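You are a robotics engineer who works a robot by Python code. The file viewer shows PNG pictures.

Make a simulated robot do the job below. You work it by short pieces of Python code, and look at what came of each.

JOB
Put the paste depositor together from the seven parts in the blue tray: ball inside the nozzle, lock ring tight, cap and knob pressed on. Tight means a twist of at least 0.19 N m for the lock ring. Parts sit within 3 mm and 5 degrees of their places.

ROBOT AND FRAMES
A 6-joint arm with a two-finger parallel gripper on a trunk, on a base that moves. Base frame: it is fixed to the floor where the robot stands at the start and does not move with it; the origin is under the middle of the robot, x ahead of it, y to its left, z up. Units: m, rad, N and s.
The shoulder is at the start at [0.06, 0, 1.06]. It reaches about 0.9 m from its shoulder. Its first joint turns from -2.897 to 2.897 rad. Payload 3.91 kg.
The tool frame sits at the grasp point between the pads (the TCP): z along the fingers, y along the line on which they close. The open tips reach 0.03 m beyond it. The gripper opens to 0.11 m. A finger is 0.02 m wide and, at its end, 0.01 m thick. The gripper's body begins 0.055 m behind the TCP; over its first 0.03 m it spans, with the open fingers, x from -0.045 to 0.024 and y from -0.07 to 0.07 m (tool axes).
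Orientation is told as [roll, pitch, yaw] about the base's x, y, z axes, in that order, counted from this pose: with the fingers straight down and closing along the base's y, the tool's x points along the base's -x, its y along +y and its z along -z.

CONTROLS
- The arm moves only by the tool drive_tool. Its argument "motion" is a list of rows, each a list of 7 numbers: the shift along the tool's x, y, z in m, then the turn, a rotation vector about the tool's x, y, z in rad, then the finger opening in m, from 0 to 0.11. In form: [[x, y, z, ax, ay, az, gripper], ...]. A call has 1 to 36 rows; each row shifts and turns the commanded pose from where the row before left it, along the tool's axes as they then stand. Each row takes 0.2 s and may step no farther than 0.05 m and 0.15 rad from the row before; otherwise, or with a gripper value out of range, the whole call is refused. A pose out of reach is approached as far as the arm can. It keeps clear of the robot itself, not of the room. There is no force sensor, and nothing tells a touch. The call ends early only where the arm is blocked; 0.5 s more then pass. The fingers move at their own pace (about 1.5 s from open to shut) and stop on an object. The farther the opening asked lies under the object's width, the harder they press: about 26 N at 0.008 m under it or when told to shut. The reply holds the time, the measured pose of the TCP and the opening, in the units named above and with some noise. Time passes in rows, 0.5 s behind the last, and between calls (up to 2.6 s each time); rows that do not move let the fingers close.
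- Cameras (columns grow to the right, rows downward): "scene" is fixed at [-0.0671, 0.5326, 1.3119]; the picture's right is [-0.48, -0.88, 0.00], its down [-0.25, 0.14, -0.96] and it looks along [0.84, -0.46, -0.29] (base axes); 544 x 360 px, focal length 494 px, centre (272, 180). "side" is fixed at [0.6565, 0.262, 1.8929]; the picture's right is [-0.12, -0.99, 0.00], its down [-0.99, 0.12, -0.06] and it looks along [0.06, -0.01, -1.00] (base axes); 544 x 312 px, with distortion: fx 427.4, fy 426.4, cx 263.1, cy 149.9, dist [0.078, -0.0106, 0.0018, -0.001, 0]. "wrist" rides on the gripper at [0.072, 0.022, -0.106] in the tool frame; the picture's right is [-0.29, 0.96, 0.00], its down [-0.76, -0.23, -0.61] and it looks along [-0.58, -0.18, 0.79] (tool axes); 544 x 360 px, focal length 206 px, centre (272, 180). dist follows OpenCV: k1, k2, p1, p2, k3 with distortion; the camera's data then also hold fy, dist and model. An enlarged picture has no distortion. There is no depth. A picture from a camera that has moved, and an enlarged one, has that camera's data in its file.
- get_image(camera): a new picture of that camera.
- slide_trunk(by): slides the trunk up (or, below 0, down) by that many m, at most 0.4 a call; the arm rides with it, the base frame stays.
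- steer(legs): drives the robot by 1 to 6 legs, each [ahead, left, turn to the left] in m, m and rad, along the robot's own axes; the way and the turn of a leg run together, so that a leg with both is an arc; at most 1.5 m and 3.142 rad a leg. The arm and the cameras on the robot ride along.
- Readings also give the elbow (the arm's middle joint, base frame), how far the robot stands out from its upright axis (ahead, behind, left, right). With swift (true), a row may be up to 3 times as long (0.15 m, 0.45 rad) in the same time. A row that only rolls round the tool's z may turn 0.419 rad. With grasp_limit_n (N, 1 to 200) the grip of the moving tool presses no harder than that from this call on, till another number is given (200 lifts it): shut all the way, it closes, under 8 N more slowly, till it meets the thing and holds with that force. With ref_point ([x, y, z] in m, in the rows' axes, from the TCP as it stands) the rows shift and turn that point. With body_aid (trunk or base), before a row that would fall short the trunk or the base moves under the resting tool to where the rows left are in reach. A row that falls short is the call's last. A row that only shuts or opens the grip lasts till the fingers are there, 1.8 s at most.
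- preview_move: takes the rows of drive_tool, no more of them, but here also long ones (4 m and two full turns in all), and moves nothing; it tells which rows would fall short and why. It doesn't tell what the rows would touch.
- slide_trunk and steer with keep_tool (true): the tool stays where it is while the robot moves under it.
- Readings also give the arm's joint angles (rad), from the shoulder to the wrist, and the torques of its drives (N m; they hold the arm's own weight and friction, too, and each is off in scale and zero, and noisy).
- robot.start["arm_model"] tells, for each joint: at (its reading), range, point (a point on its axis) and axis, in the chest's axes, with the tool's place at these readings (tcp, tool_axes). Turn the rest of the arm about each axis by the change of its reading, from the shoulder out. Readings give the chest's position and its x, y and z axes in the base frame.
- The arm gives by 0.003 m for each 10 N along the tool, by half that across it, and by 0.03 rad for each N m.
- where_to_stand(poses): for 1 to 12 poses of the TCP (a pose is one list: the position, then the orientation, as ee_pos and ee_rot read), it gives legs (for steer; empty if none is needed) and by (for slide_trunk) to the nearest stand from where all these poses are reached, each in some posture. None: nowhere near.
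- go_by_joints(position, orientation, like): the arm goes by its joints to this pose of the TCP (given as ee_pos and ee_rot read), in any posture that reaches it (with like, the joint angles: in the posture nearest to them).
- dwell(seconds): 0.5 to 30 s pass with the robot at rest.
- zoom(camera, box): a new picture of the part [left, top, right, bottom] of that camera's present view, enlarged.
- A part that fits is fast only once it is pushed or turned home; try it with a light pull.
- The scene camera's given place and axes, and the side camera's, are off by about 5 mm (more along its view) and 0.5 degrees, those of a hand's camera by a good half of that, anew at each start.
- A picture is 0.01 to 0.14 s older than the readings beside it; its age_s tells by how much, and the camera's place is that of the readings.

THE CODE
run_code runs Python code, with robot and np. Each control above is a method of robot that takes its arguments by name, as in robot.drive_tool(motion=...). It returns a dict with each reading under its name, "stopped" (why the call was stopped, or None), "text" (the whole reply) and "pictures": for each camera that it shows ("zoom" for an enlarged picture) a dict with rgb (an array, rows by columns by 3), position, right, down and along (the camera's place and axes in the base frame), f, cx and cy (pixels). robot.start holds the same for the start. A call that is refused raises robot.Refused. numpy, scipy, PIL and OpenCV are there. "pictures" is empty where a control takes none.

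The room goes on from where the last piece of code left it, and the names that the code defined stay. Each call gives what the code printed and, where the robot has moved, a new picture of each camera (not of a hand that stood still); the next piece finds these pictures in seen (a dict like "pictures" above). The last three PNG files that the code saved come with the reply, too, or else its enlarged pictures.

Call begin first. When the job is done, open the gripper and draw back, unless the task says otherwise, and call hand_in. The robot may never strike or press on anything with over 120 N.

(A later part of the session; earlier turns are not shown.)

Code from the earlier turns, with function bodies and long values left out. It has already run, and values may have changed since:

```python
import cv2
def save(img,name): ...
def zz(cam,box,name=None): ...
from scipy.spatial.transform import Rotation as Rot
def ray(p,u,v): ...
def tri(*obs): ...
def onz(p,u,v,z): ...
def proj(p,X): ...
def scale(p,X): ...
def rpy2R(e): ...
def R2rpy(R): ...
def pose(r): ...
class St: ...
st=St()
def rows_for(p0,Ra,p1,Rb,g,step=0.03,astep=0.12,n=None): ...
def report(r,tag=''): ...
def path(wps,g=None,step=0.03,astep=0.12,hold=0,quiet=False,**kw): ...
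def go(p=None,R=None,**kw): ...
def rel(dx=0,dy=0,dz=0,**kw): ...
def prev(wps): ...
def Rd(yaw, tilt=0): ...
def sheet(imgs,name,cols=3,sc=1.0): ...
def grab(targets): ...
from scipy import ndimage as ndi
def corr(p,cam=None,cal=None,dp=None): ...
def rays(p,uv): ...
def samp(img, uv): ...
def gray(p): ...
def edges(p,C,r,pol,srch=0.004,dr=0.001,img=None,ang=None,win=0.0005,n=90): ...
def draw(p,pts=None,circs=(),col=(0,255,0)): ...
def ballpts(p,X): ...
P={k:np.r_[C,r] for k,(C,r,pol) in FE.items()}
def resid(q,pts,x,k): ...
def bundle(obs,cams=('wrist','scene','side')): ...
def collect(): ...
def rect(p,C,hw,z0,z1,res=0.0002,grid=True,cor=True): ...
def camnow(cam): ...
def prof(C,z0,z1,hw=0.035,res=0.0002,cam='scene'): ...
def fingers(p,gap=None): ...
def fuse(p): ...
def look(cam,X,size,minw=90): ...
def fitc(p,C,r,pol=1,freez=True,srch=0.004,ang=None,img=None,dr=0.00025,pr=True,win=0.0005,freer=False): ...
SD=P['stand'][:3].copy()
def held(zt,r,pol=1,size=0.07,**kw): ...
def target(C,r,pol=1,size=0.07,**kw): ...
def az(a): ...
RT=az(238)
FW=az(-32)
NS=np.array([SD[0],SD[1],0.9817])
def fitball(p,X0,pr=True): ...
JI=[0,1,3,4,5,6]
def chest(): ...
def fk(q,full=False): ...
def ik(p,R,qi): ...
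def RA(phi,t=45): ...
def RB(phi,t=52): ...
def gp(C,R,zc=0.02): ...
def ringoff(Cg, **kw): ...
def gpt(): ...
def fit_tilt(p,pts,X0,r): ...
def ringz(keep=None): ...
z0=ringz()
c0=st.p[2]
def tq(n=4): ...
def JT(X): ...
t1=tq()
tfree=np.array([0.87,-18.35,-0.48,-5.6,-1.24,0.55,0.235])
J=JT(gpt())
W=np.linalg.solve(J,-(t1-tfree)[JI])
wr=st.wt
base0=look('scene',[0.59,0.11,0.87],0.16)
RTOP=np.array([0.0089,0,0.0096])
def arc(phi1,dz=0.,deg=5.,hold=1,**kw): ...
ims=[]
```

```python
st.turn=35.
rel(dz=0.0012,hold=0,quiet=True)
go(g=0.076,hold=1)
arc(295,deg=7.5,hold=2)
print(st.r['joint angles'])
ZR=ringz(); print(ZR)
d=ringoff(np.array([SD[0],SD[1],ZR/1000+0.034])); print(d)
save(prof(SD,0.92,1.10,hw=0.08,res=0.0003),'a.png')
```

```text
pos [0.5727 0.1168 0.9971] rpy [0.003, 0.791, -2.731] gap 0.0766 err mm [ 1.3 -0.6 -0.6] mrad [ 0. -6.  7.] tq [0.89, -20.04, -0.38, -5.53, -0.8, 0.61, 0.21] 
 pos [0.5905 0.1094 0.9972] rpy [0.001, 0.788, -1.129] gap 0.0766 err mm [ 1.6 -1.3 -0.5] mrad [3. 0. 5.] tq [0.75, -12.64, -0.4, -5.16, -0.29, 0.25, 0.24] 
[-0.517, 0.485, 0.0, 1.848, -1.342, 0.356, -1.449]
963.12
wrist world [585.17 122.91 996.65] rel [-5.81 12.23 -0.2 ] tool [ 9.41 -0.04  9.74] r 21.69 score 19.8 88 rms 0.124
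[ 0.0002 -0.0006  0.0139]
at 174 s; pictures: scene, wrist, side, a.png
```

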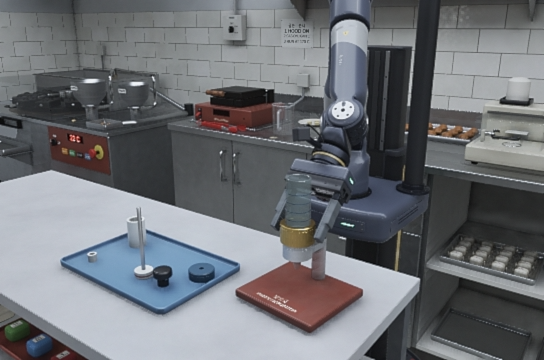

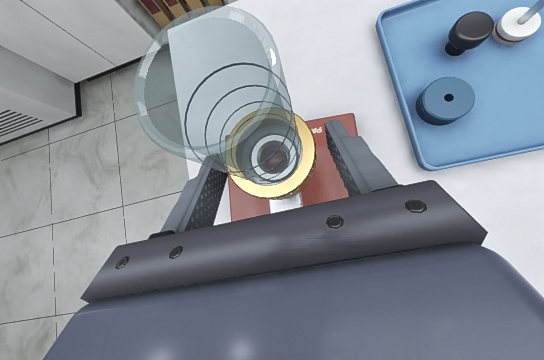

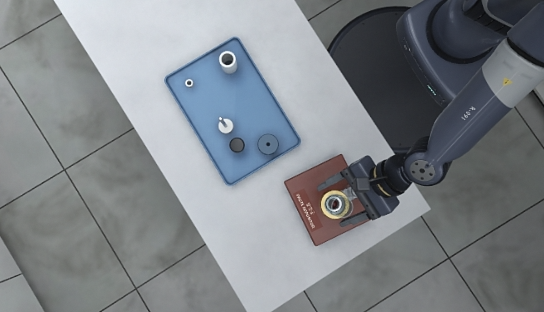

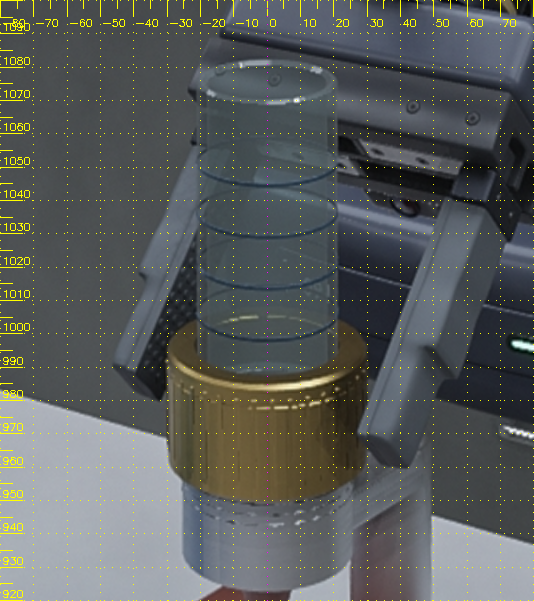

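```python
PH=[280,265,250,235,220,205]
BASE={}
for ph in PH:
    arc(ph,hold=0,quiet=True); BASE[ph]=(np.array(st.r['joint torques'])+tq(3)*3)/4
    e=Rot.from_matrix(pose(st.r)[1]@st.R.T).as_rotvec()*1000
    print(ph,BASE[ph],np.round(e))
arc(295,deg=7.5,hold=1,quiet=True)
def stroke(force=15,pitch=0.003,lim=0.30,ims=None):
    go(g=0.0,hold=1,grasp_limit_n=force,quiet=True); print('gap',st.r['finger_gap'])
    for ph in PH:
        dphi=st.phi-ph
        arc(ph,dz=-pitch*dphi/360,hold=0,quiet=True); st.turn+=dphi
        dt=(np.array(st.r['joint torques'])+tq(1))/2-BASE[ph]; W=np.linalg.solve(JT(gpt()),-dt[JI])
        e=Rot.from_matrix(pose(st.r)[1]@st.R.T).as_rotvec()*1000
        print(' turn',st.turn,'z',ringz(ims),'twist7',round(dt[6]/0.707,2),'F',np.round(W[:3],1),'M',np.round(W[3:],2),'mrad',np.round(e))
        if dt[6]/0.707>lim: return True
    return False
def back():
    go(g=0.076,hold=0,quiet=True); arc(295,deg=7.5,hold=1,quiet=True)
ims=[]; done=stroke(ims=ims); sheet(ims,'a.png')
```

```text
280 [  0.94   -13.8525  -0.525   -4.89    -0.64     0.2175   0.2125] [ 3. -2.  4.]
265 [  0.8775 -15.0275  -0.5375  -4.785   -0.76     0.2975   0.225 ] [-2. -3. -2.]
250 [  0.9325 -16.2475  -0.4625  -4.91    -0.8      0.41     0.225 ] [ 2.  1. -1.]
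235 [  0.86   -17.6     -0.5475  -5.165   -0.8475   0.47     0.2075] [-1. -4. -1.]
220 [  0.7975 -18.9925  -0.5025  -5.135   -0.875    0.505    0.2125] [-0. -1.  3.]
205 [  0.9925 -20.3875  -0.4225  -5.35    -0.81     0.5975   0.2275] [-4. -4. -5.]
gap 0.0594
 turn 50.0 z 963.0 twist7 0.09 F [-2.2 -0.4  1.1] M [0.05 0.08 0.15] mrad [ 1. -2.  3.]
 turn 65.0 z 962.86 twist7 0.13 F [-2.8 -0.9 -1.8] M [-0.14  0.15  0.25] mrad [-3. -1.  3.]
 turn 80.0 z 962.76 twist7 0.09 F [-5.8 -1.2  0.9] M [ 0.03 -0.14 -0.03] mrad [-3.  0.  3.]
 turn 95.0 z 962.64 twist7 0.22 F [-5.5 -1.5  0.3] M [0.04 0.04 0.27] mrad [-1.  1.  7.]
 turn 110.0 z 962.41 twist7 0.14 F [-5.4 -2.   0.7] M [0.2  0.26 0.45] mrad [-1.  1.  2.]
 turn 125.0 z 962.28 twist7 0.22 F [-7.6  2.9  0.4] M [-0.08 -0.08  0.11] mrad [0. 3. 4.]
at 202 s; pictures: scene, wrist, side, a.png
```

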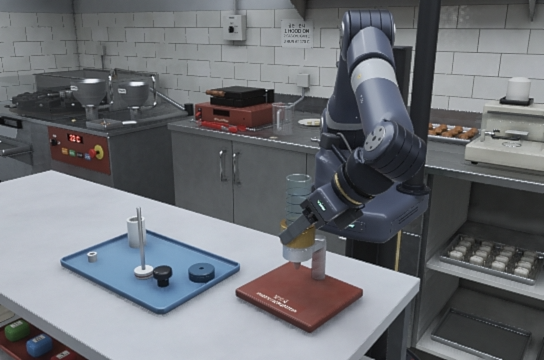

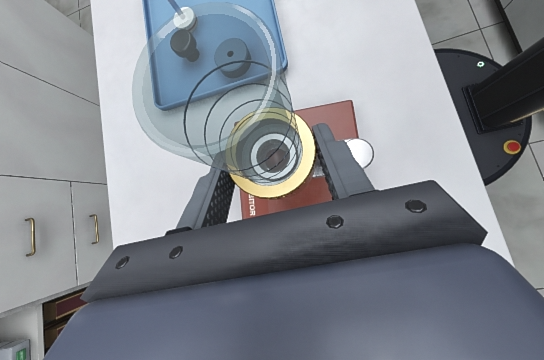

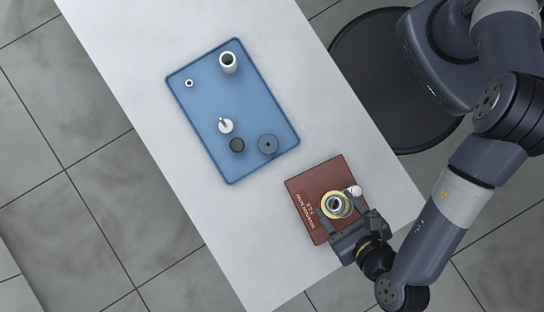

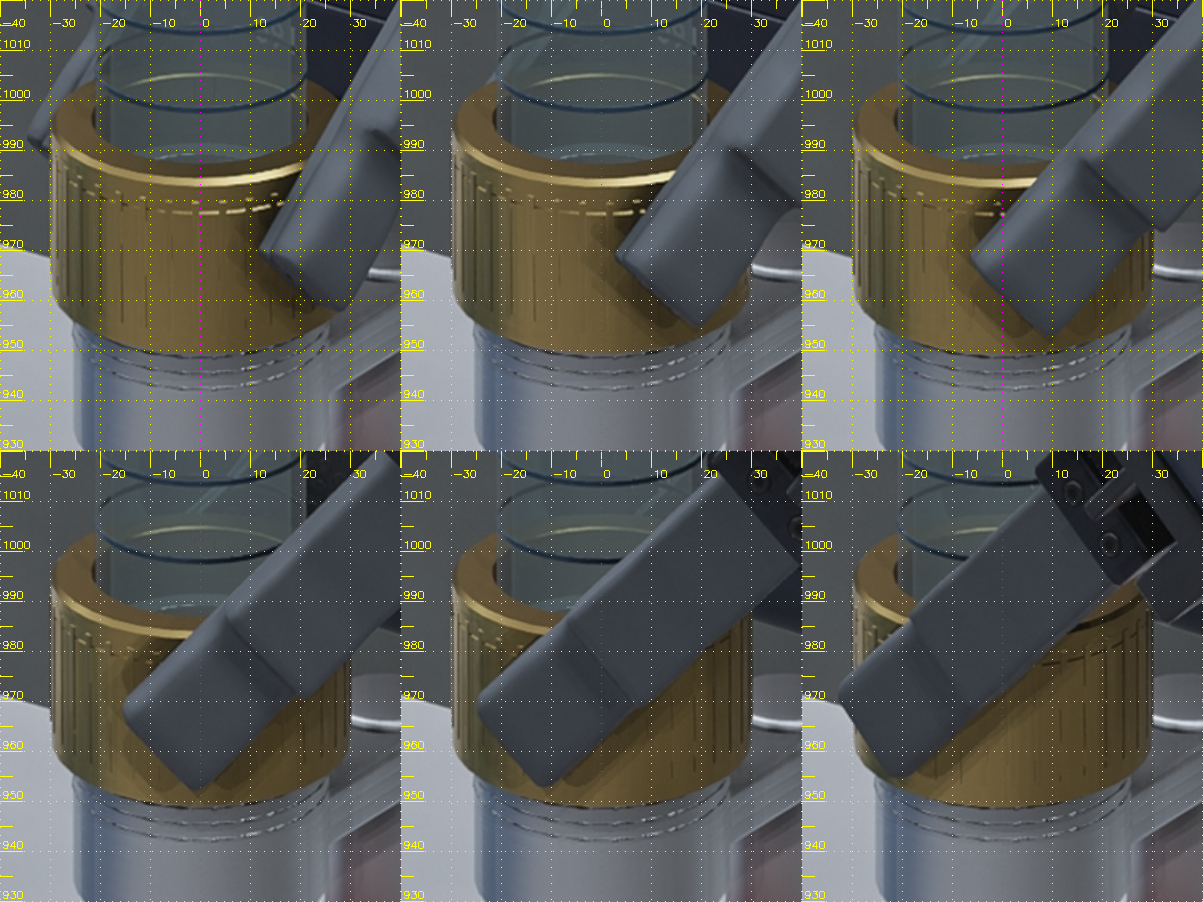

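```python
back(); rel(dx=-0.0006,hold=0,quiet=True)
done=stroke(pitch=0.0032,lim=0.35)
if not done:
    back(); done=stroke(pitch=0.0032,lim=0.35)
print(done)
save(prof(SD,0.93,1.01,hw=0.04,res=0.00012),'a.png')
```

```text
gap 0.0592
 turn 140.0 z 962.22 twist7 0.14 F [-2.2  0.6  2.6] M [-0.27  0.04  0.23] mrad [-1. -0. -4.]
 turn 155.0 z 962.12 twist7 0.13 F [-3.1 -2.4  1.3] M [-0.15  0.11  0.22] mrad [-1.  3. -0.]
 turn 170.0 z 962.03 twist7 0.13 F [-5.2 -1.2  2.2] M [-0.01  0.15  0.26] mrad [-2.  3. -0.]
 turn 185.0 z 961.94 twist7 0.16 F [-5.7 -1.4  3.6] M [-0.01 -0.15  0.03] mrad [-2.  3.  4.]
 turn 200.0 z 961.81 twist7 0.16 F [-7.9 -1.   1.1] M [0.13 0.04 0.28] mrad [-2.  3.  0.]
 turn 215.0 z 961.66 twist7 0.11 F [-6.5 -1.3  1.2] M [0.1  0.33 0.34] mrad [-2.  5.  2.]
gap 0.0593
 turn 230.0 z 961.51 twist7 0.23 F [-3.6 -1.6  1.6] M [-0.44 -0.14  0.17] mrad [-4.  2.  2.]
 turn 245.0 z 961.41 twist7 -0.02 F [-3.6 -2.4  0.8] M [-0.08  0.11  0.07] mrad [ 1.  1. -3.]
 turn 260.0 z 961.26 twist7 0.2 F [-5.3 -0.9  1.3] M [-0.13  0.05  0.19] mrad [-2.  1. -0.]
 turn 275.0 z 961.19 twist7 0.22 F [-7.2  0.6  0.5] M [-0.13  0.03  0.15] mrad [-3.  2.  4.]
 turn 290.0 z 961.06 twist7 0.18 F [-7.4 -0.7  0.9] M [0.18 0.05 0.34] mrad [-1.  4.  1.]
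 turn 305.0 z 960.89 twist7 0.1 F [-5.5 -0.3  1.1] M [0.06 0.64 0.42] mrad [-2.  6. -6.]
False
at 230 s; pictures: scene, wrist, side, a.png
```

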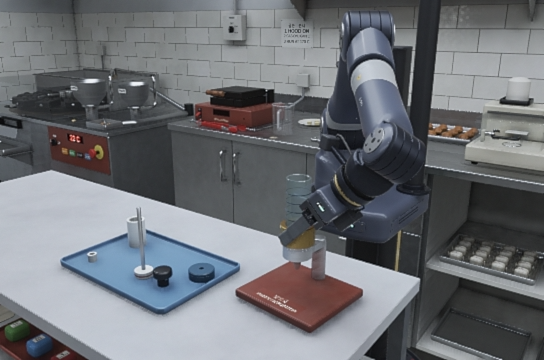

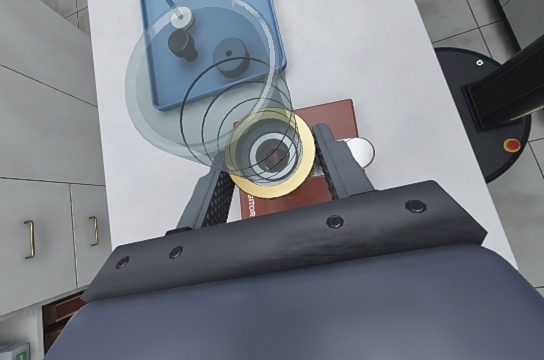

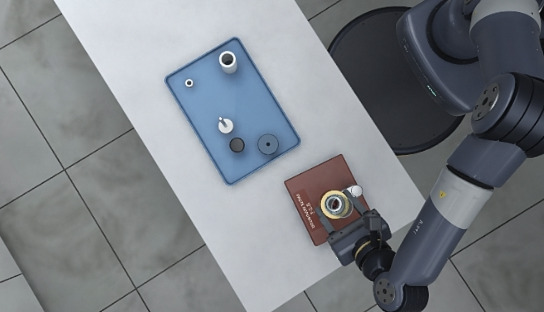

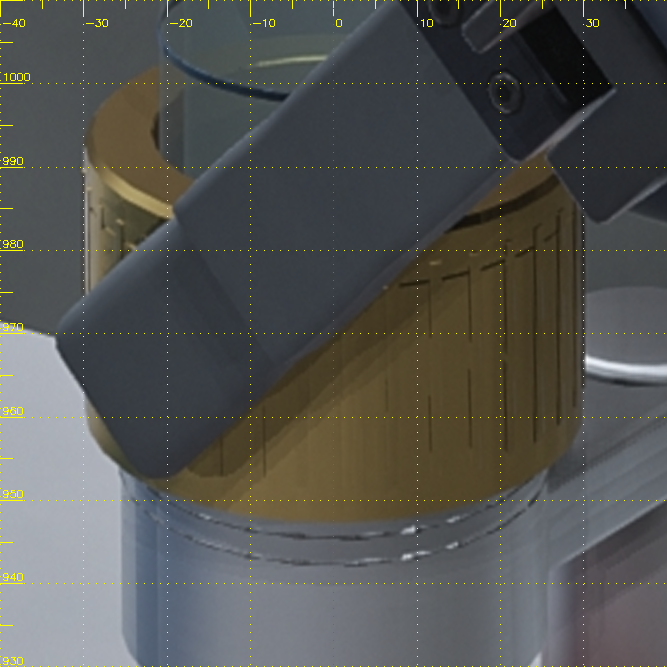

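```python
for k in range(3):
    back(); done=stroke(pitch=0.003,lim=0.36)
    if done: break
print(done,st.phi)
save(prof(SD,0.93,1.01,hw=0.04,res=0.00012),'a.png')
```

```text
gap 0.0595
 turn 320.0 z 960.78 twist7 0.18 F [-5.8 -2.9 -0.2] M [0.02 0.1  0.26] mrad [-3.  1. -1.]
 turn 335.0 z 960.68 twist7 0.25 F [-6.2 -4.2 -2.1] M [-0.15  0.05  0.25] mrad [-3.  0. -1.]
 turn 350.0 z 960.52 twist7 0.23 F [-9.4 -3.5 -1.4] M [-0.37  0.04  0.11] mrad [-3.  1.  3.]
 turn 365.0 z 960.43 twist7 0.24 F [-8.9 -2.5 -1.6] M [-0.17 -0.04  0.08] mrad [-1.  3. -0.]
 turn 380.0 z 960.3 twist7 0.09 F [-8.6 -3.3 -1.8] M [0.17 0.25 0.36] mrad [-6.  7. -8.]
 turn 395.0 z 960.14 twist7 0.19 F [-10.1  -1.7   0.6] M [0.   0.06 0.21] mrad [-1.  5. -4.]
gap 0.0591
 turn 410.0 z 960.04 twist7 0.22 F [-6.2 -3.8 -2.6] M [0.11 0.25 0.42] mrad [-5. -1. -1.]
 turn 425.0 z 959.92 twist7 0.24 F [-9.3 -4.6 -1.1] M [-0.15  0.01  0.2 ] mrad [-1.  0. -4.]
 turn 440.0 z 959.75 twist7 0.23 F [-9.5 -3.4  0.4] M [-0.2   0.02  0.16] mrad [-2.  1. -1.]
 turn 455.0 z 959.66 twist7 0.33 F [-11.4  -3.5   0.1] M [-0.16 -0.17  0.09] mrad [-3.  4. -2.]
 turn 470.0 z 959.43 twist7 0.34 F [-12.   -3.3   0.6] M [-0.07  0.06  0.31] mrad [-2.  4. -5.]
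 turn 485.0 z 959.31 twist7 0.12 F [-9.1 -2.6  0.8] M [0.11 0.19 0.28] mrad [ -3.   6. -12.]
gap 0.0594
 turn 500.0 z 959.27 twist7 0.29 F [-10.   -3.9  -1.5] M [0.14 0.21 0.42] mrad [-2.  0. -1.]
 turn 515.0 z 959.17 twist7 0.26 F [-9.3 -3.8 -0. ] M [-0.24  0.19  0.39] mrad [-2.  2. -1.]
 turn 530.0 z 959.06 twist7 0.28 F [-10.1  -4.1  -0.4] M [-0.   -0.09  0.15] mrad [-4.  2. -2.]
 turn 545.0 z 958.98 twist7 0.29 F [-11.3  -3.2  -0. ] M [-0.21 -0.07  0.09] mrad [-2.  4. -7.]
 turn 560.0 z 958.86 twist7 0.22 F [-11.1  -3.7   0.4] M [0.08 0.3  0.45] mrad [ -3.   3. -10.]
 turn 575.0 z 958.69 twist7 0.09 F [-6.  -1.7  0.7] M [0.19 0.54 0.47] mrad [  0.   2. -11.]
False 205
at 271 s; pictures: scene, wrist, side, a.png
```

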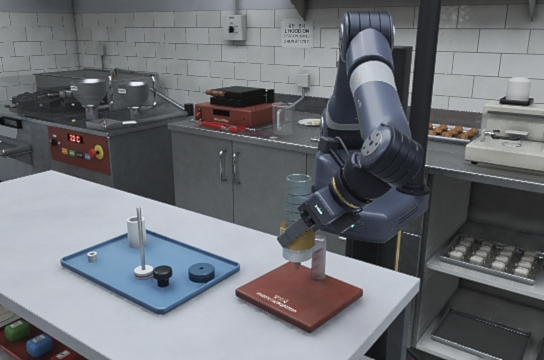

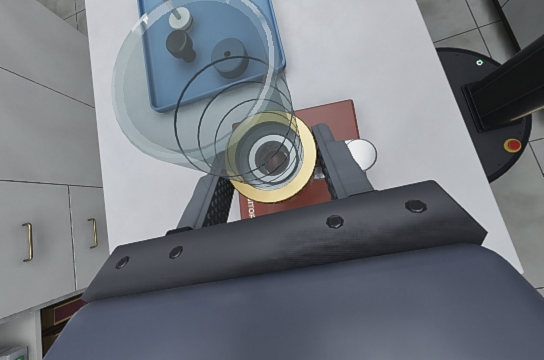

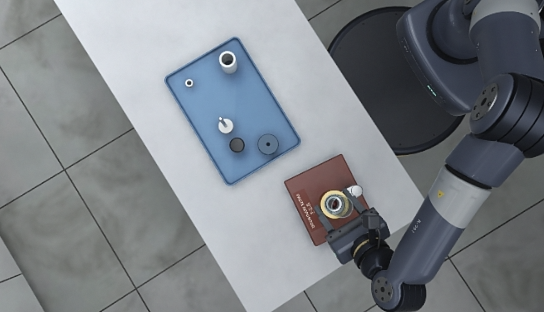

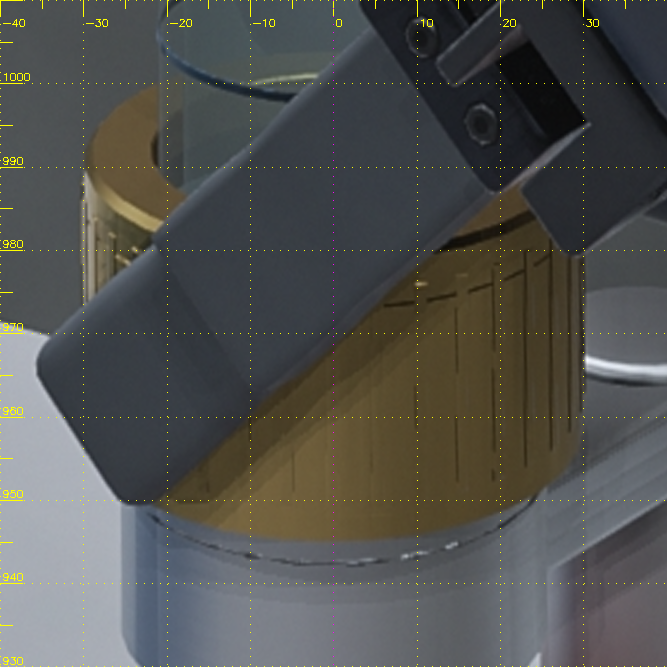

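```python
report(st.r)
go(g=0.076,hold=1)
def cen():
    Cg=np.array([SD[0],SD[1],ZR/1000+0.034]); w=look('wrist',Cg,0.085); t,R=w['tcp']
    Xn=fitc(w,NS,P['nozzle'][3],freez=False,srch=0.005,pr=False); Xr=fitc(w,np.r_[Xn[:2],Cg[2]],P['ring'][3],srch=0.003,pr=False)
    e=Xr-(t+R@RTOP); en=Xn-(t+R@RTOP)
    print('phi',st.phi,'ring - grip mm',np.round(e*1000,2),'nozzle',np.round(en[:2]*1000,2),'| pose-cmd',np.round((t-st.p)*1000,1),np.round(Rot.from_matrix(R@st.R.T).as_rotvec()*1000),'ring',np.round(Xr*1000,1))
    return e,t,R
ZR=ringz()
cen()
for ph in (235,265,295):
    arc(ph,deg=7.5,hold=1,quiet=True); cen()
print('cmd centre',(st.p+st.R@RTOP)*1000)
```

```text
pos [0.5743 0.1173 0.9901] rpy [-0.001, 0.784, -2.717] gap 0.0588 err mm [ 3.4  0.3 -3. ] mrad [  0.   2. -11.] tq [5.34, -19.37, -0.77, -3.21, -1.42, 2.21, 0.27] 
 pos [0.5773 0.1188 0.9908] rpy [0.002, 0.786, -2.723] gap 0.0761 err mm [ 6.4  1.8 -2.3] mrad [ -1.  -1. -19.] tq [0.85, -19.76, -0.52, -5.49, -0.76, 0.65, 0.25] 
phi 205 ring - grip mm [-5.65 -1.57  3.81] nozzle [-4.92 -1.2 ] | pose-cmd [ 6.8  2.  -2.6] [ -0.  -1. -19.] ring [584.  122.7 993.9]
phi 235 ring - grip mm [-4.71 -1.42  4.01] nozzle [-4.29 -1.16] | pose-cmd [ 6.9  1.5 -3.7] [  3.  -3. -13.] ring [585.1 122.5 993.1]
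phi 265 ring - grip mm [-5.24 -2.34  3.48] nozzle [-4.94 -2.16] | pose-cmd [ 7.9  1.7 -3.2] [ -0.  -0. -15.] ring [585.7 121.9 992.9]
phi 295 ring - grip mm [-4.31 -2.06  4.07] nozzle [-4.16 -2.02] | pose-cmd [ 8.2  2.  -3.8] [ -5.  -4. -15.] ring [586.9 122.5 992.9]
cmd centre [582.8043 122.5589 992.6472]
at 276 s; pictures: scene, wrist, side, 468_zoom.png, 470_zoom.png, 472_zoom.png
```

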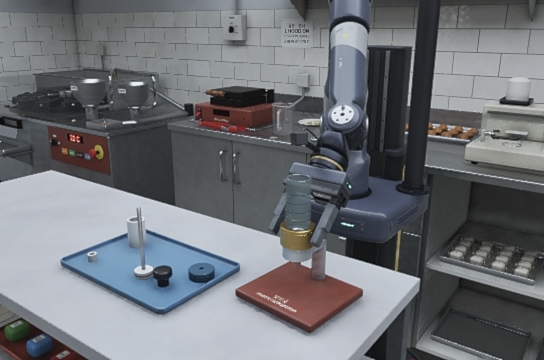

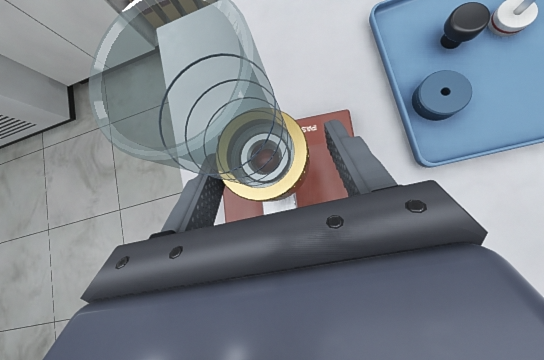

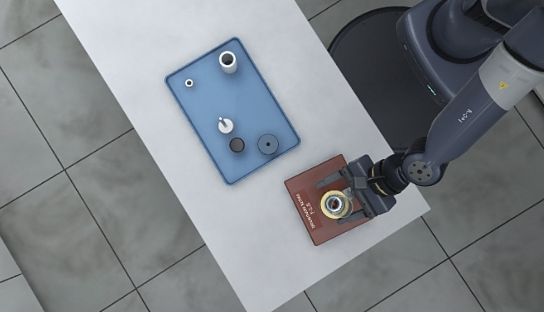

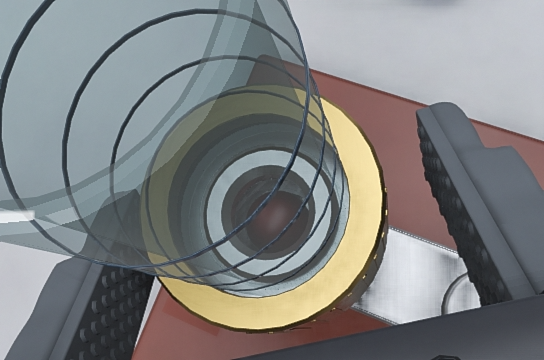

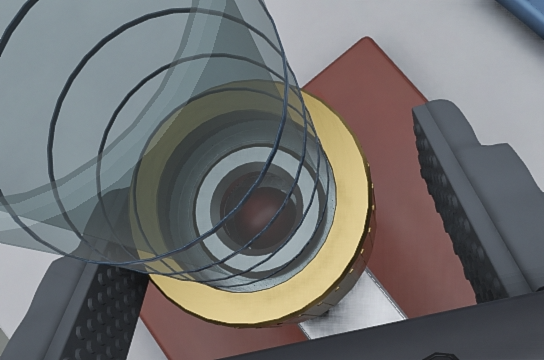

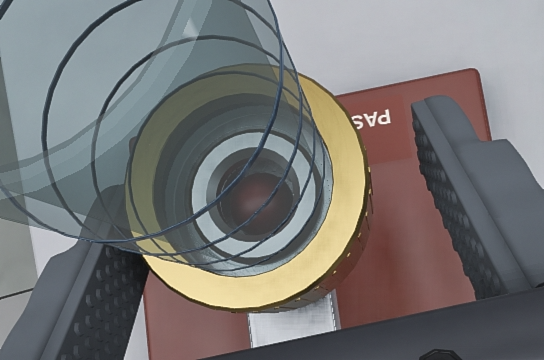

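```python
def recentre():
    global ZR
    ZR=ringz()
    for it in range(3):
        e,t,R=cen(); rot=np.linalg.norm(Rot.from_matrix(R@RA(st.phi).T).as_rotvec())
        if np.linalg.norm(e[:2])<0.0008 and abs(e[2])<0.001 and rot<0.007: break
        Xr=t+R@RTOP+e; st.p,st.R=t.copy(),R.copy(); Rn=RA(st.phi)
        go(Xr-Rn@RTOP,Rn,hold=1,quiet=True)
    st.p,st.R=t.copy(),R.copy()
recentre()
done=stroke(pitch=0.003,lim=0.36)
go(g=0.076,hold=1,quiet=True); ZR=ringz(); cen()
```

```text
phi 295 ring - grip mm [-4.31 -2.06  4.09] nozzle [-4.16 -2.02] | pose-cmd [ 8.2  2.  -3.8] [ -5.  -4. -15.] ring [586.9 122.5 992.9]
phi 295 ring - grip mm [-0.08 -0.04  0.16] nozzle [ 0.13 -0.02] | pose-cmd [-2.1 -0.8 -0.2] [-1.  1. -4.] ring [584.8 121.8 992.9]
gap 0.059
 turn 590.0 z 958.56 twist7 0.03 F [-1.8  0.4  2. ] M [-0.25 -0.13 -0.05] mrad [3. 0. 1.]
 turn 605.0 z 958.46 twist7 0.13 F [-1.7  0.5  2.3] M [-0.16  0.16  0.27] mrad [ 4. -1. -1.]
 turn 620.0 z 958.35 twist7 0.09 F [-2.5  0.5  2.6] M [-0.11  0.01  0.06] mrad [ 6. -1.  3.]
 turn 635.0 z 958.27 twist7 0.27 F [-5.8  0.4  2.8] M [-0.12 -0.56 -0.26] mrad [ 8. -4. 12.]
 turn 650.0 z 958.11 twist7 0.12 F [-5.2  0.7  2.2] M [ 0.12 -0.07  0.16] mrad [1. 2. 5.]
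 turn 665.0 z 957.98 twist7 0.39 F [-5.4  1.9  3.1] M [-0.38 -0.33 -0.09] mrad [ 2. -1.  3.]
phi 205 ring - grip mm [-2.4  -0.31  0.46] nozzle [-1.94 -0.33] | pose-cmd [ 1.3  0.5 -0.9] [6. 6. 2.] ring [583.7 122.  991.5]
at 288 s; pictures: scene, wrist, side, 496_zoom.png, 498_zoom.png, 499_zoom.png
```

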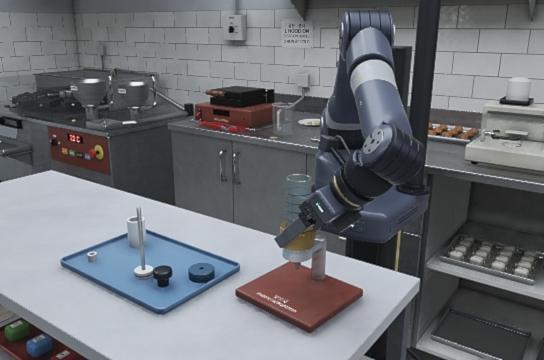

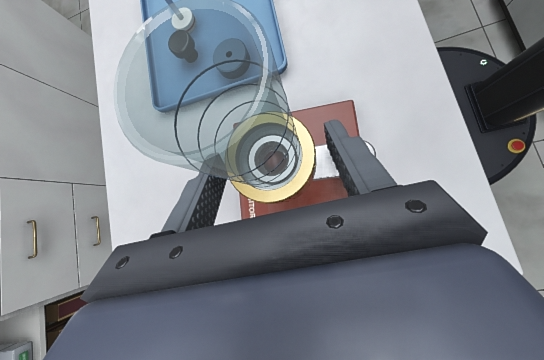

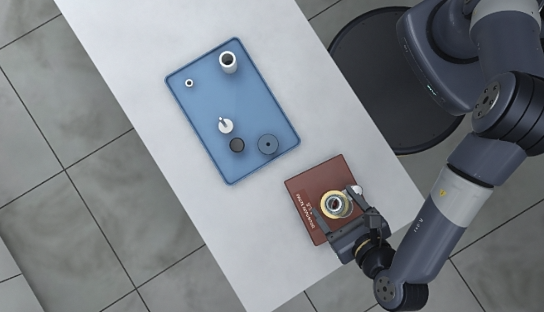

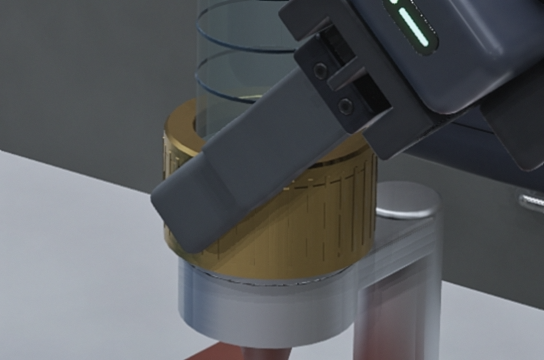

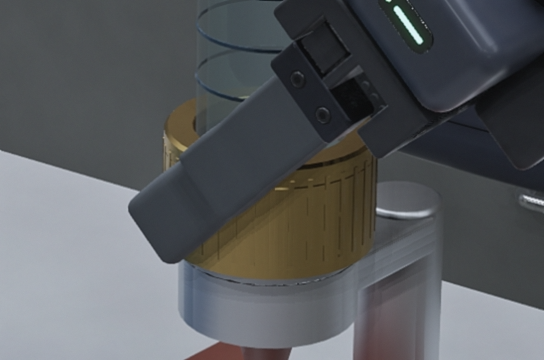

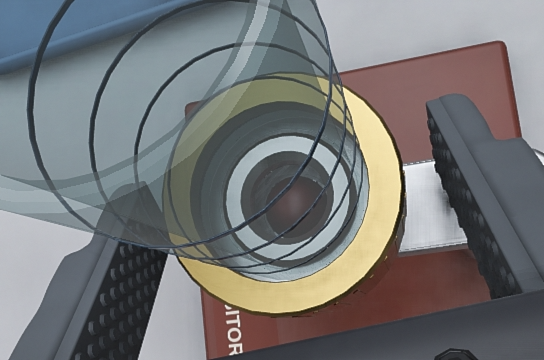

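```python
LOG=[]
def stroke(force=15,pitch=0.003,lim=0.5,ims=None):
    go(g=0.0,hold=1,grasp_limit_n=force,quiet=True); zs=[ringz()]
    for ph in PH:
        dphi=st.phi-ph
        Cc=st.p+st.R@RTOP; n=3; wps=[]
        for i in range(1,n+1):
            Q=Rot.from_euler('z',-dphi*i/n,degrees=True).as_matrix()
            wps.append((Cc+Q@(st.p-Cc)+np.array([-0.0003,0,-pitch*dphi/360])*i/n,Q@st.R))
        path(wps,step=0.05,astep=0.15,quiet=True); st.phi=ph; st.turn+=dphi
        dt=(np.array(st.r['joint torques'])+tq(1))/2-BASE[ph]; W=np.linalg.solve(JT(gpt()),-dt[JI])
        e=Rot.from_matrix(pose(st.r)[1]@st.R.T).as_rotvec()*1000; zs.append(ringz(ims)); LOG.append((st.turn,zs[-1],dt[6]/0.707,W[5]))
        print(' turn',st.turn,'z',zs[-1],'twist7',round(dt[6]/0.707,2),'F',np.round(W[:3],1),'M',np.round(W[3:],2),'mrad',np.round(e))
        if dt[6]/0.707>lim or (len(zs)>2 and zs[-3]-zs[-1]<0.08): return True
    return False
for k in range(4):
    back(); recentre(); done=stroke()
    if done: break
print(done,st.phi)
save(prof(SD,0.93,1.01,hw=0.04,res=0.00012),'a.png')
```

```text
phi 295 ring - grip mm [-0.6  -0.45  0.  ] nozzle [-0.38 -0.41] | pose-cmd [ 2.2  0.9 -0.2] [12.  4.  4.] ring [586.4 122.3 991.9]
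phi 295 ring - grip mm [-0.78 -0.41  0.31] nozzle [-0.43 -0.46] | pose-cmd [ 0.8  0.2 -0.7] [-1.  1. -1.] ring [586.5 122.  991.6]
phi 295 ring - grip mm [ 0.34 -0.07  0.23] nozzle [ 0.52 -0.02] | pose-cmd [-0.7 -0.6  0.3] [-1.  1.  1.] ring [586.1 121.3 992.1]
 turn 680.0 z 957.87 twist7 -0.03 F [ 2.4 -0.6 -2. ] M [0.21 0.38 0.3 ] mrad [-8. -6.  0.]
 turn 695.0 z 957.69 twist7 -0.04 F [ 1.9 -1.8 -1.8] M [-0.09  0.03 -0.02] mrad [-9. -5. -0.]
 turn 710.0 z 957.58 twist7 -0.08 F [ 0.4 -1.5  1.1] M [ 0.13 -0.04 -0.07] mrad [-2. -3. -1.]
 turn 725.0 z 957.51 twist7 -0.05 F [ 2.9 -0.1 -0.4] M [0.11 0.12 0.12] mrad [-4. -3.  0.]
 turn 740.0 z 957.38 twist7 -0.07 F [ 2.2 -0.2 -0.6] M [0.1  0.24 0.16] mrad [ 2. -6. -3.]
 turn 755.0 z 957.2 twist7 -0.02 F [ 2.8 -0.2 -0.1] M [0.05 0.19 0.11] mrad [-1. -6. -4.]
phi 295 ring - grip mm [ 1.19 -0.24 -0.07] nozzle [ 1.22 -0.03] | pose-cmd [0.8 1.1 0.9] [ 1. -4.  2.] ring [585.9 122.3 991.9]
phi 295 ring - grip mm [ 1.44 -0.02 -0.36] nozzle [1.5  0.16] | pose-cmd [-1.4  0.4  0.3] [-1. -2. -0.] ring [586.  122.7 991.8]
phi 295 ring - grip mm [-0.24  0.23  0.4 ] nozzle [-0.07  0.28] | pose-cmd [-0.3 -0.4 -0.9] [-0. -2. -1.] ring [585.4 122.5 991.4]
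 turn 770.0 z 957.12 twist7 0.02 F [-1.1 -1.6 -3.5] M [0.02 0.22 0.22] mrad [-5.  4.  1.]
 turn 785.0 z 956.97 twist7 0.12 F [-1.7 -3.6 -3.2] M [0.02 0.42 0.53] mrad [-8.  4.  5.]
 turn 800.0 z 956.83 twist7 0.02 F [-3. -3. -2.] M [-0.09  0.07  0.05] mrad [-5.  3. -0.]
 turn 815.0 z 956.77 twist7 0.03 F [-5.2 -2.7 -2.2] M [ 0.03 -0.34 -0.23] mrad [-7.  7.  4.]
 turn 830.0 z 956.58 twist7 0.12 F [-3.1 -1.1 -1.7] M [0.24 0.29 0.48] mrad [-5.  8. -3.]
 turn 845.0 z 956.39 twist7 0.07 F [-2.7 -1.4 -2.1] M [0.24 0.34 0.42] mrad [-2. 12.  1.]
phi 295 ring - grip mm [0.51 0.32 0.42] nozzle [0.64 0.42] | pose-cmd [1.1 0.3 0.2] [-1.  1. -5.] ring [585.6 122.9 990.9]
 turn 860.0 z 956.26 twist7 -0.03 F [ 1.7  1.1 -1.8] M [-0.05 -0.02 -0.04] mrad [-2.  1. -1.]
 turn 875.0 z 956.2 twist7 0.08 F [2.7 1.4 2.3] M [-0.16  0.19  0.26] mrad [-5.  2.  5.]
 turn 890.0 z 956.06 twist7 -0.15 F [ 3.3  1.  -0.3] M [0.26 0.3  0.23] mrad [-3.  4.  8.]
 turn 905.0 z 956.0 twist7 -0.07 F [ 3.1  0.1 -0.8] M [0.16 0.13 0.12] mrad [-3.  4.  5.]
 turn 920.0 z 955.86 twist7 -0.05 F [ 2.9 -0.7 -0.2] M [0.27 0.2  0.28] mrad [-3.  6.  7.]
 turn 935.0 z 955.69 twist7 0.07 F [ 4.4 -1.1 -0. ] M [0.23 0.38 0.43] mrad [-1.  2.  6.]
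phi 295 ring - grip mm [ 1.7  -0.72  0.71] nozzle [ 2.02 -0.77] | pose-cmd [-0.6  0.8 -1.1] [-1. -1.  5.] ring [584.3 122.6 989.3]
phi 295 ring - grip mm [ 0.52 -0.17  0.05] nozzle [ 0.73 -0.13] | pose-cmd [1.6 0.3 0.3] [ 3.  5. -2.] ring [586.4 122.8 989.8]
 turn 950.0 z 955.61 twist7 0.25 F [-0.1  1.3 -0.1] M [-0.45 -0.41 -0.07] mrad [-4. -4. -2.]
 turn 965.0 z 955.46 twist7 -0.01 F [ 1.8 -1.7 -1.5] M [0.08 0.12 0.13] mrad [-8. -2. -1.]
 turn 980.0 z 955.35 twist7 0.08 F [ 0.4 -0.  -1. ] M [-0.31  0.24  0.2 ] mrad [-5. -2.  3.]
 turn 995.0 z 955.24 twist7 -0.0 F [ 0.8  0.6 -0.8] M [-0.02 -0.27 -0.23] mrad [-4. -2. -1.]
 turn 1010.0 z 955.12 twist7 0.02 F [ 0.3  0.7 -0.6] M [0.12 0.18 0.23] mrad [-6.  0. -1.]
 turn 1025.0 z 954.96 twist7 0.04 F [ 1.2  0.7 -0.5] M [0.11 0.24 0.24] mrad [-6.  3. -2.]
False 205
at 345 s; pictures: scene, wrist, side, a.png
```

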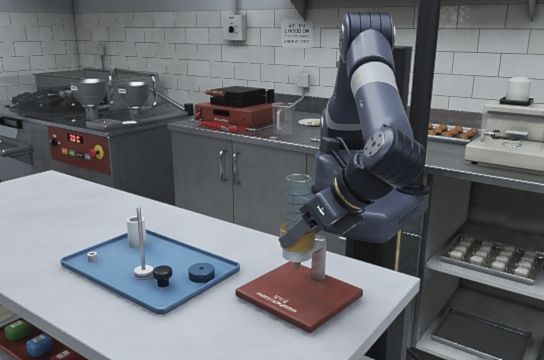

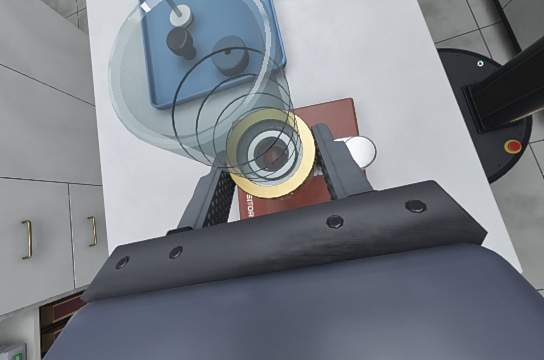

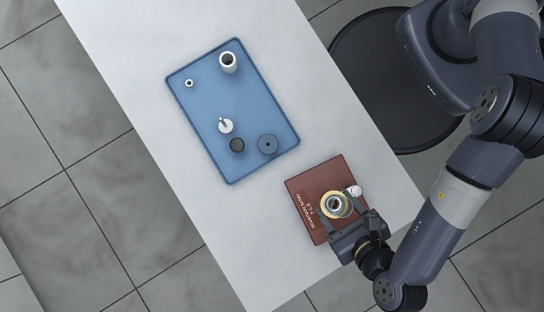

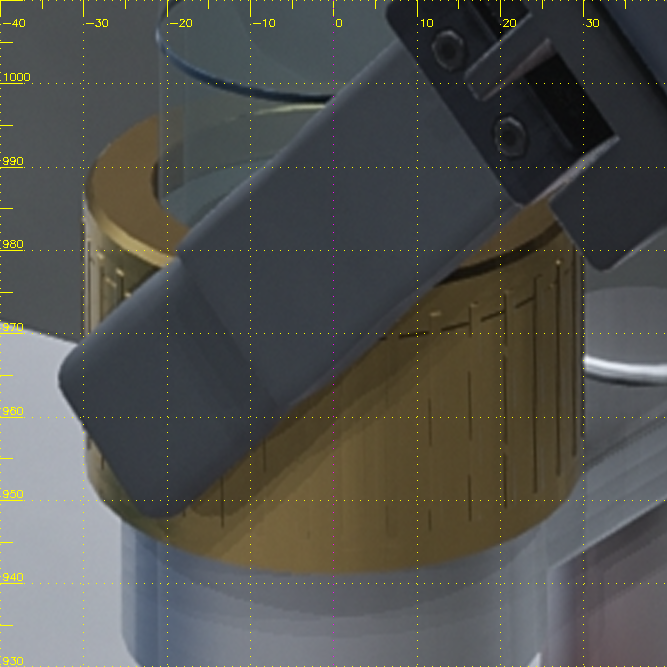

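```python
for k in range(4):
    back(); recentre(); done=stroke(lim=0.4)
    if done: break
print(done,st.phi)
save(prof(SD,0.93,1.01,hw=0.04,res=0.00012),'a.png')
```

```text
phi 295 ring - grip mm [ 1.69  0.42 -0.6 ] nozzle [1.94 0.47] | pose-cmd [-0.4 -1.1  0.7] [-0. -6. -2.] ring [585.4 122.3 989. ]
phi 295 ring - grip mm [-0.35 -0.34  0.31] nozzle [ 0.12 -0.46] | pose-cmd [ 0.6  0.1 -1.2] [1. 6. 5.] ring [585.6 122.  988.1]
phi 295 ring - grip mm [-0.39  0.08 -0.05] nozzle [ 0.05 -0.06] | pose-cmd [0.7 0.3 0.1] [ 0.  4. -4.] ring [585.9 122.4 988.2]
 turn 1040.0 z 954.83 twist7 0.02 F [ 0.4 -2.3 -3. ] M [-0.06  0.22  0.24] mrad [-8. -3.  7.]
 turn 1055.0 z 954.68 twist7 0.11 F [ 0.1 -1.6  1.1] M [-0.28 -0.1  -0.01] mrad [-3. -3.  0.]
 turn 1070.0 z 954.56 twist7 0.17 F [-1.9 -1.1  1.7] M [-0.22 -0.3  -0.18] mrad [-6. -4. 10.]
 turn 1085.0 z 954.53 twist7 0.37 F [-2.8 -1.8 -1.5] M [-0.1  -0.3   0.06] mrad [-5. -3.  9.]
 turn 1100.0 z 954.45 twist7 0.34 F [ 1.3 -0.5  1.9] M [0.29 0.21 0.7 ] mrad [-0. -4. 15.]
 turn 1115.0 z 954.41 twist7 0.24 F [-0.4 -1.9 -0.9] M [0.03 0.05 0.3 ] mrad [ 0. -7. 18.]
phi 295 ring - grip mm [ 1.28 -0.41  0.4 ] nozzle [ 1.41 -0.31] | pose-cmd [-0.3  0.2  0.9] [-3. -5.  1.] ring [585.4 122.1 988.7]
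phi 295 ring - grip mm [ 0.52 -0.63 -0.2 ] nozzle [ 0.63 -0.55] | pose-cmd [0.1 0.5 0.3] [-5.  0. -5.] ring [586.1 122.  988.7]
phi 295 ring - grip mm [0.01 0.66 0.15] nozzle [0.03 0.84] | pose-cmd [0.4 0.1 0. ] [8. 3. 3.] ring [586.4 122.8 989. ]
 turn 1130.0 z 954.46 twist7 0.19 F [0.7 0.2 1.6] M [0.11 0.15 0.32] mrad [-6.  1.  7.]
 turn 1145.0 z 954.46 twist7 0.38 F [-0.4 -0.4 -0.3] M [-0.26  0.12  0.48] mrad [-13.   1.   5.]
True 265
at 369 s; pictures: scene, wrist, side, a.png
```

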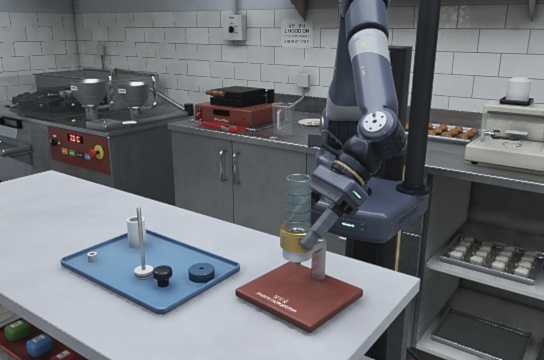

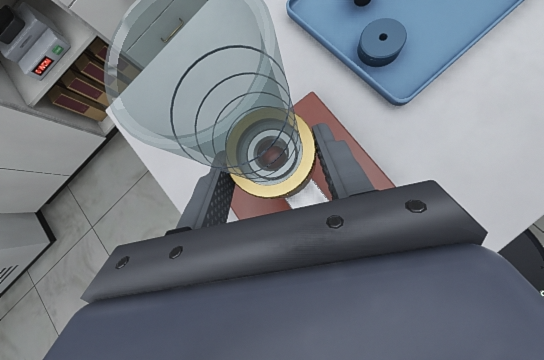

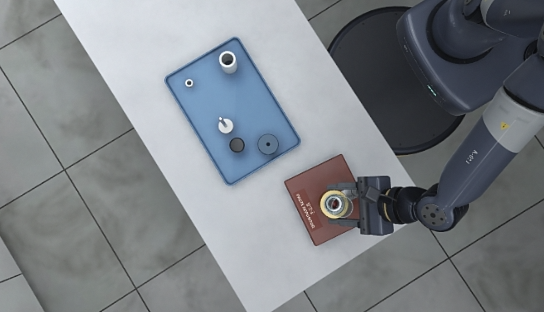

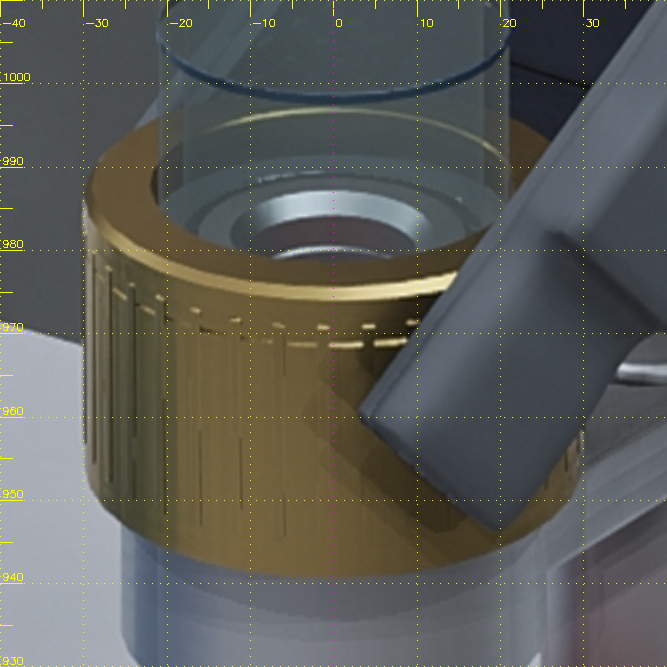

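```python
go(g=0.076,hold=1,quiet=True); arc(280,hold=1,quiet=True); recentre()
b0=tq(6)
go(g=0.0,hold=2,grasp_limit_n=22,quiet=True); b1=tq(4); print('grip only',np.round(b1-b0,2))
ims=[]
def knurl():
    prof(SD,0.94,1.0,hw=0.04,res=0.0005); return rect(st.lastp,SD,0.032,0.96,0.98,0.00008)
ims.append(knurl())
for i in range(5):
    arc(st.phi-1.5,hold=1,quiet=True); dt=tq(4)-b0; W=np.linalg.solve(JT(gpt()),-dt[JI])
    e=Rot.from_matrix(pose(st.r)[1]@st.R.T).as_rotvec()*1000
    print(st.phi,'twist7',round(dt[6]/0.707,2),'F',np.round(W[:3],1),'M',np.round(W[3:],2),'mrad',np.round(e),ringz()); ims.append(knurl())
    if dt[6]/0.707>0.6: break
sheet(ims,'a.png',cols=2)
base1=look('scene',[0.59,0.11,0.87],0.16); sheet([base0,base1],'b.png')
```

```text
phi 280 ring - grip mm [-0.15  0.27 -0.16] nozzle [-0.01  0.59] | pose-cmd [0.5 0.7 0.9] [-9. -9.  1.] ring [586.2 123.1 989.2]
phi 280 ring - grip mm [0.09 0.32 0.04] nozzle [0.41 0.42] | pose-cmd [-0.4 -0.2 -0.9] [-3.  2. -5.] ring [585.9 123.2 988.3]
grip only [-0.72 -0.82 -0.05 -0.53 -0.14 -0.42 -0.01]
278.5 twist7 0.28 F [ 2.4  1.6 -0.6] M [-0.13 -0.02  0.28] mrad [ 5. -1. 10.] 954.46
277.0 twist7 0.28 F [ 2.5  1.6 -0.8] M [-0.06  0.02  0.3 ] mrad [ 4. -2.  8.] 954.46
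275.5 twist7 0.39 F [ 1.7  1.8 -1.3] M [-0.18 -0.14  0.27] mrad [ 1. -2.  5.] 954.46
274.0 twist7 0.52 F [ 1.4  2.5 -0.9] M [-0.21 -0.26  0.28] mrad [ 6. -1. 11.] 954.47
272.5 twist7 0.73 F [-1.2  1.9 -1.9] M [ 0.11 -0.36  0.36] mrad [-0. -3. 22.] 954.49
at 391 s; pictures: scene, wrist, side, a.png, b.png
```

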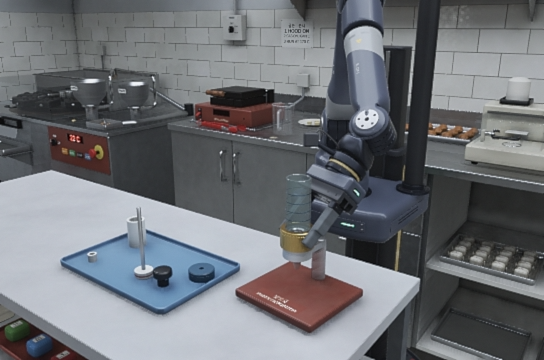

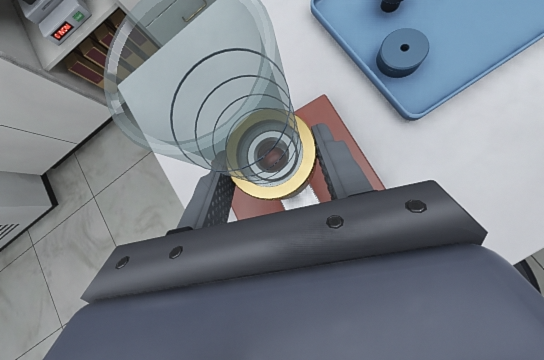

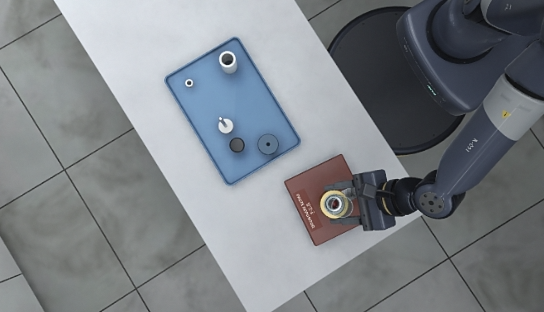

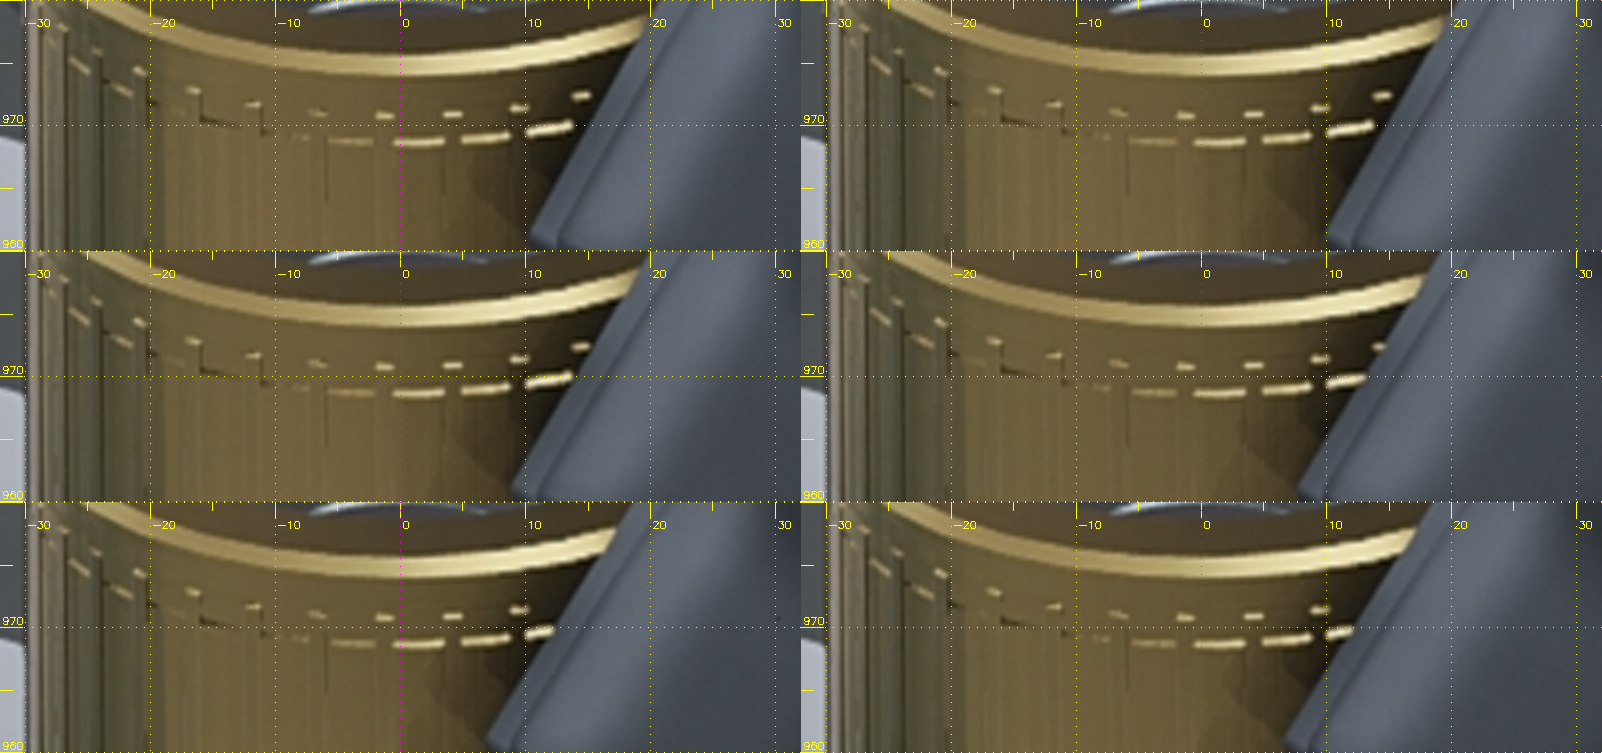

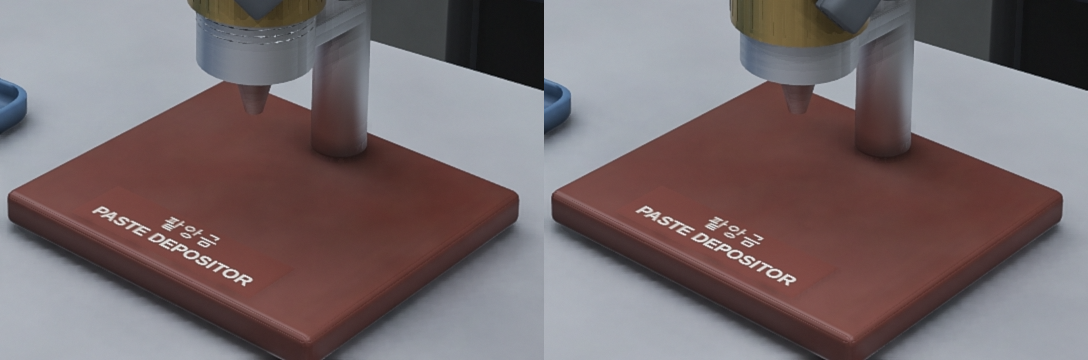

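```python
go(g=0.085,hold=1)
go(st.p-st.R[:,2]*0.08,step=0.015,quiet=True)
go([st.p[0],st.p[1],1.16],step=0.025,quiet=True)
go([0.72,0.14,1.16],Rd(250),quiet=True)
path([([0.75,0.2,1.14],Rd(180)),([0.77,0.28,1.10],Rd(115))],astep=0.14,g=0.04,hold=2)
def sync():
    w=look('wrist',st.p+st.R@np.array([0,0,0.02]),0.1); st.p,st.R=w['tcp'][0].copy(),w['tcp'][1].copy()
sync(); print(st.r['joint angles'])
a=prof(SD,0.89,1.09,hw=0.04,res=0.00028)
b=look('scene',[0.78,0.31,0.92],0.18)
sheet([a,b],'a.png')
```

```text
pos [0.5851 0.1072 0.9884] rpy [-0.007, 0.783, -1.536] gap 0.0854 err mm [-1.3 -2.6 -0.4] mrad [0. 2. 1.] tq [0.87, -14.45, -0.43, -4.64, -0.69, 0.29, 0.21] 
 pos [0.7693 0.2802 1.1006] rpy [0.0, -0.004, 2.009] gap 0.0406 err mm [-0.7  0.2  0.6] mrad [4. 2. 2.] tq [0.76, -18.43, -0.66, -6.47, -0.11, 0.03, 0.27] 
[0.091, 0.703, 0.0, 0.93, 0.0, 1.503, -0.105]
at 402 s; pictures: scene, wrist, side, a.png
```

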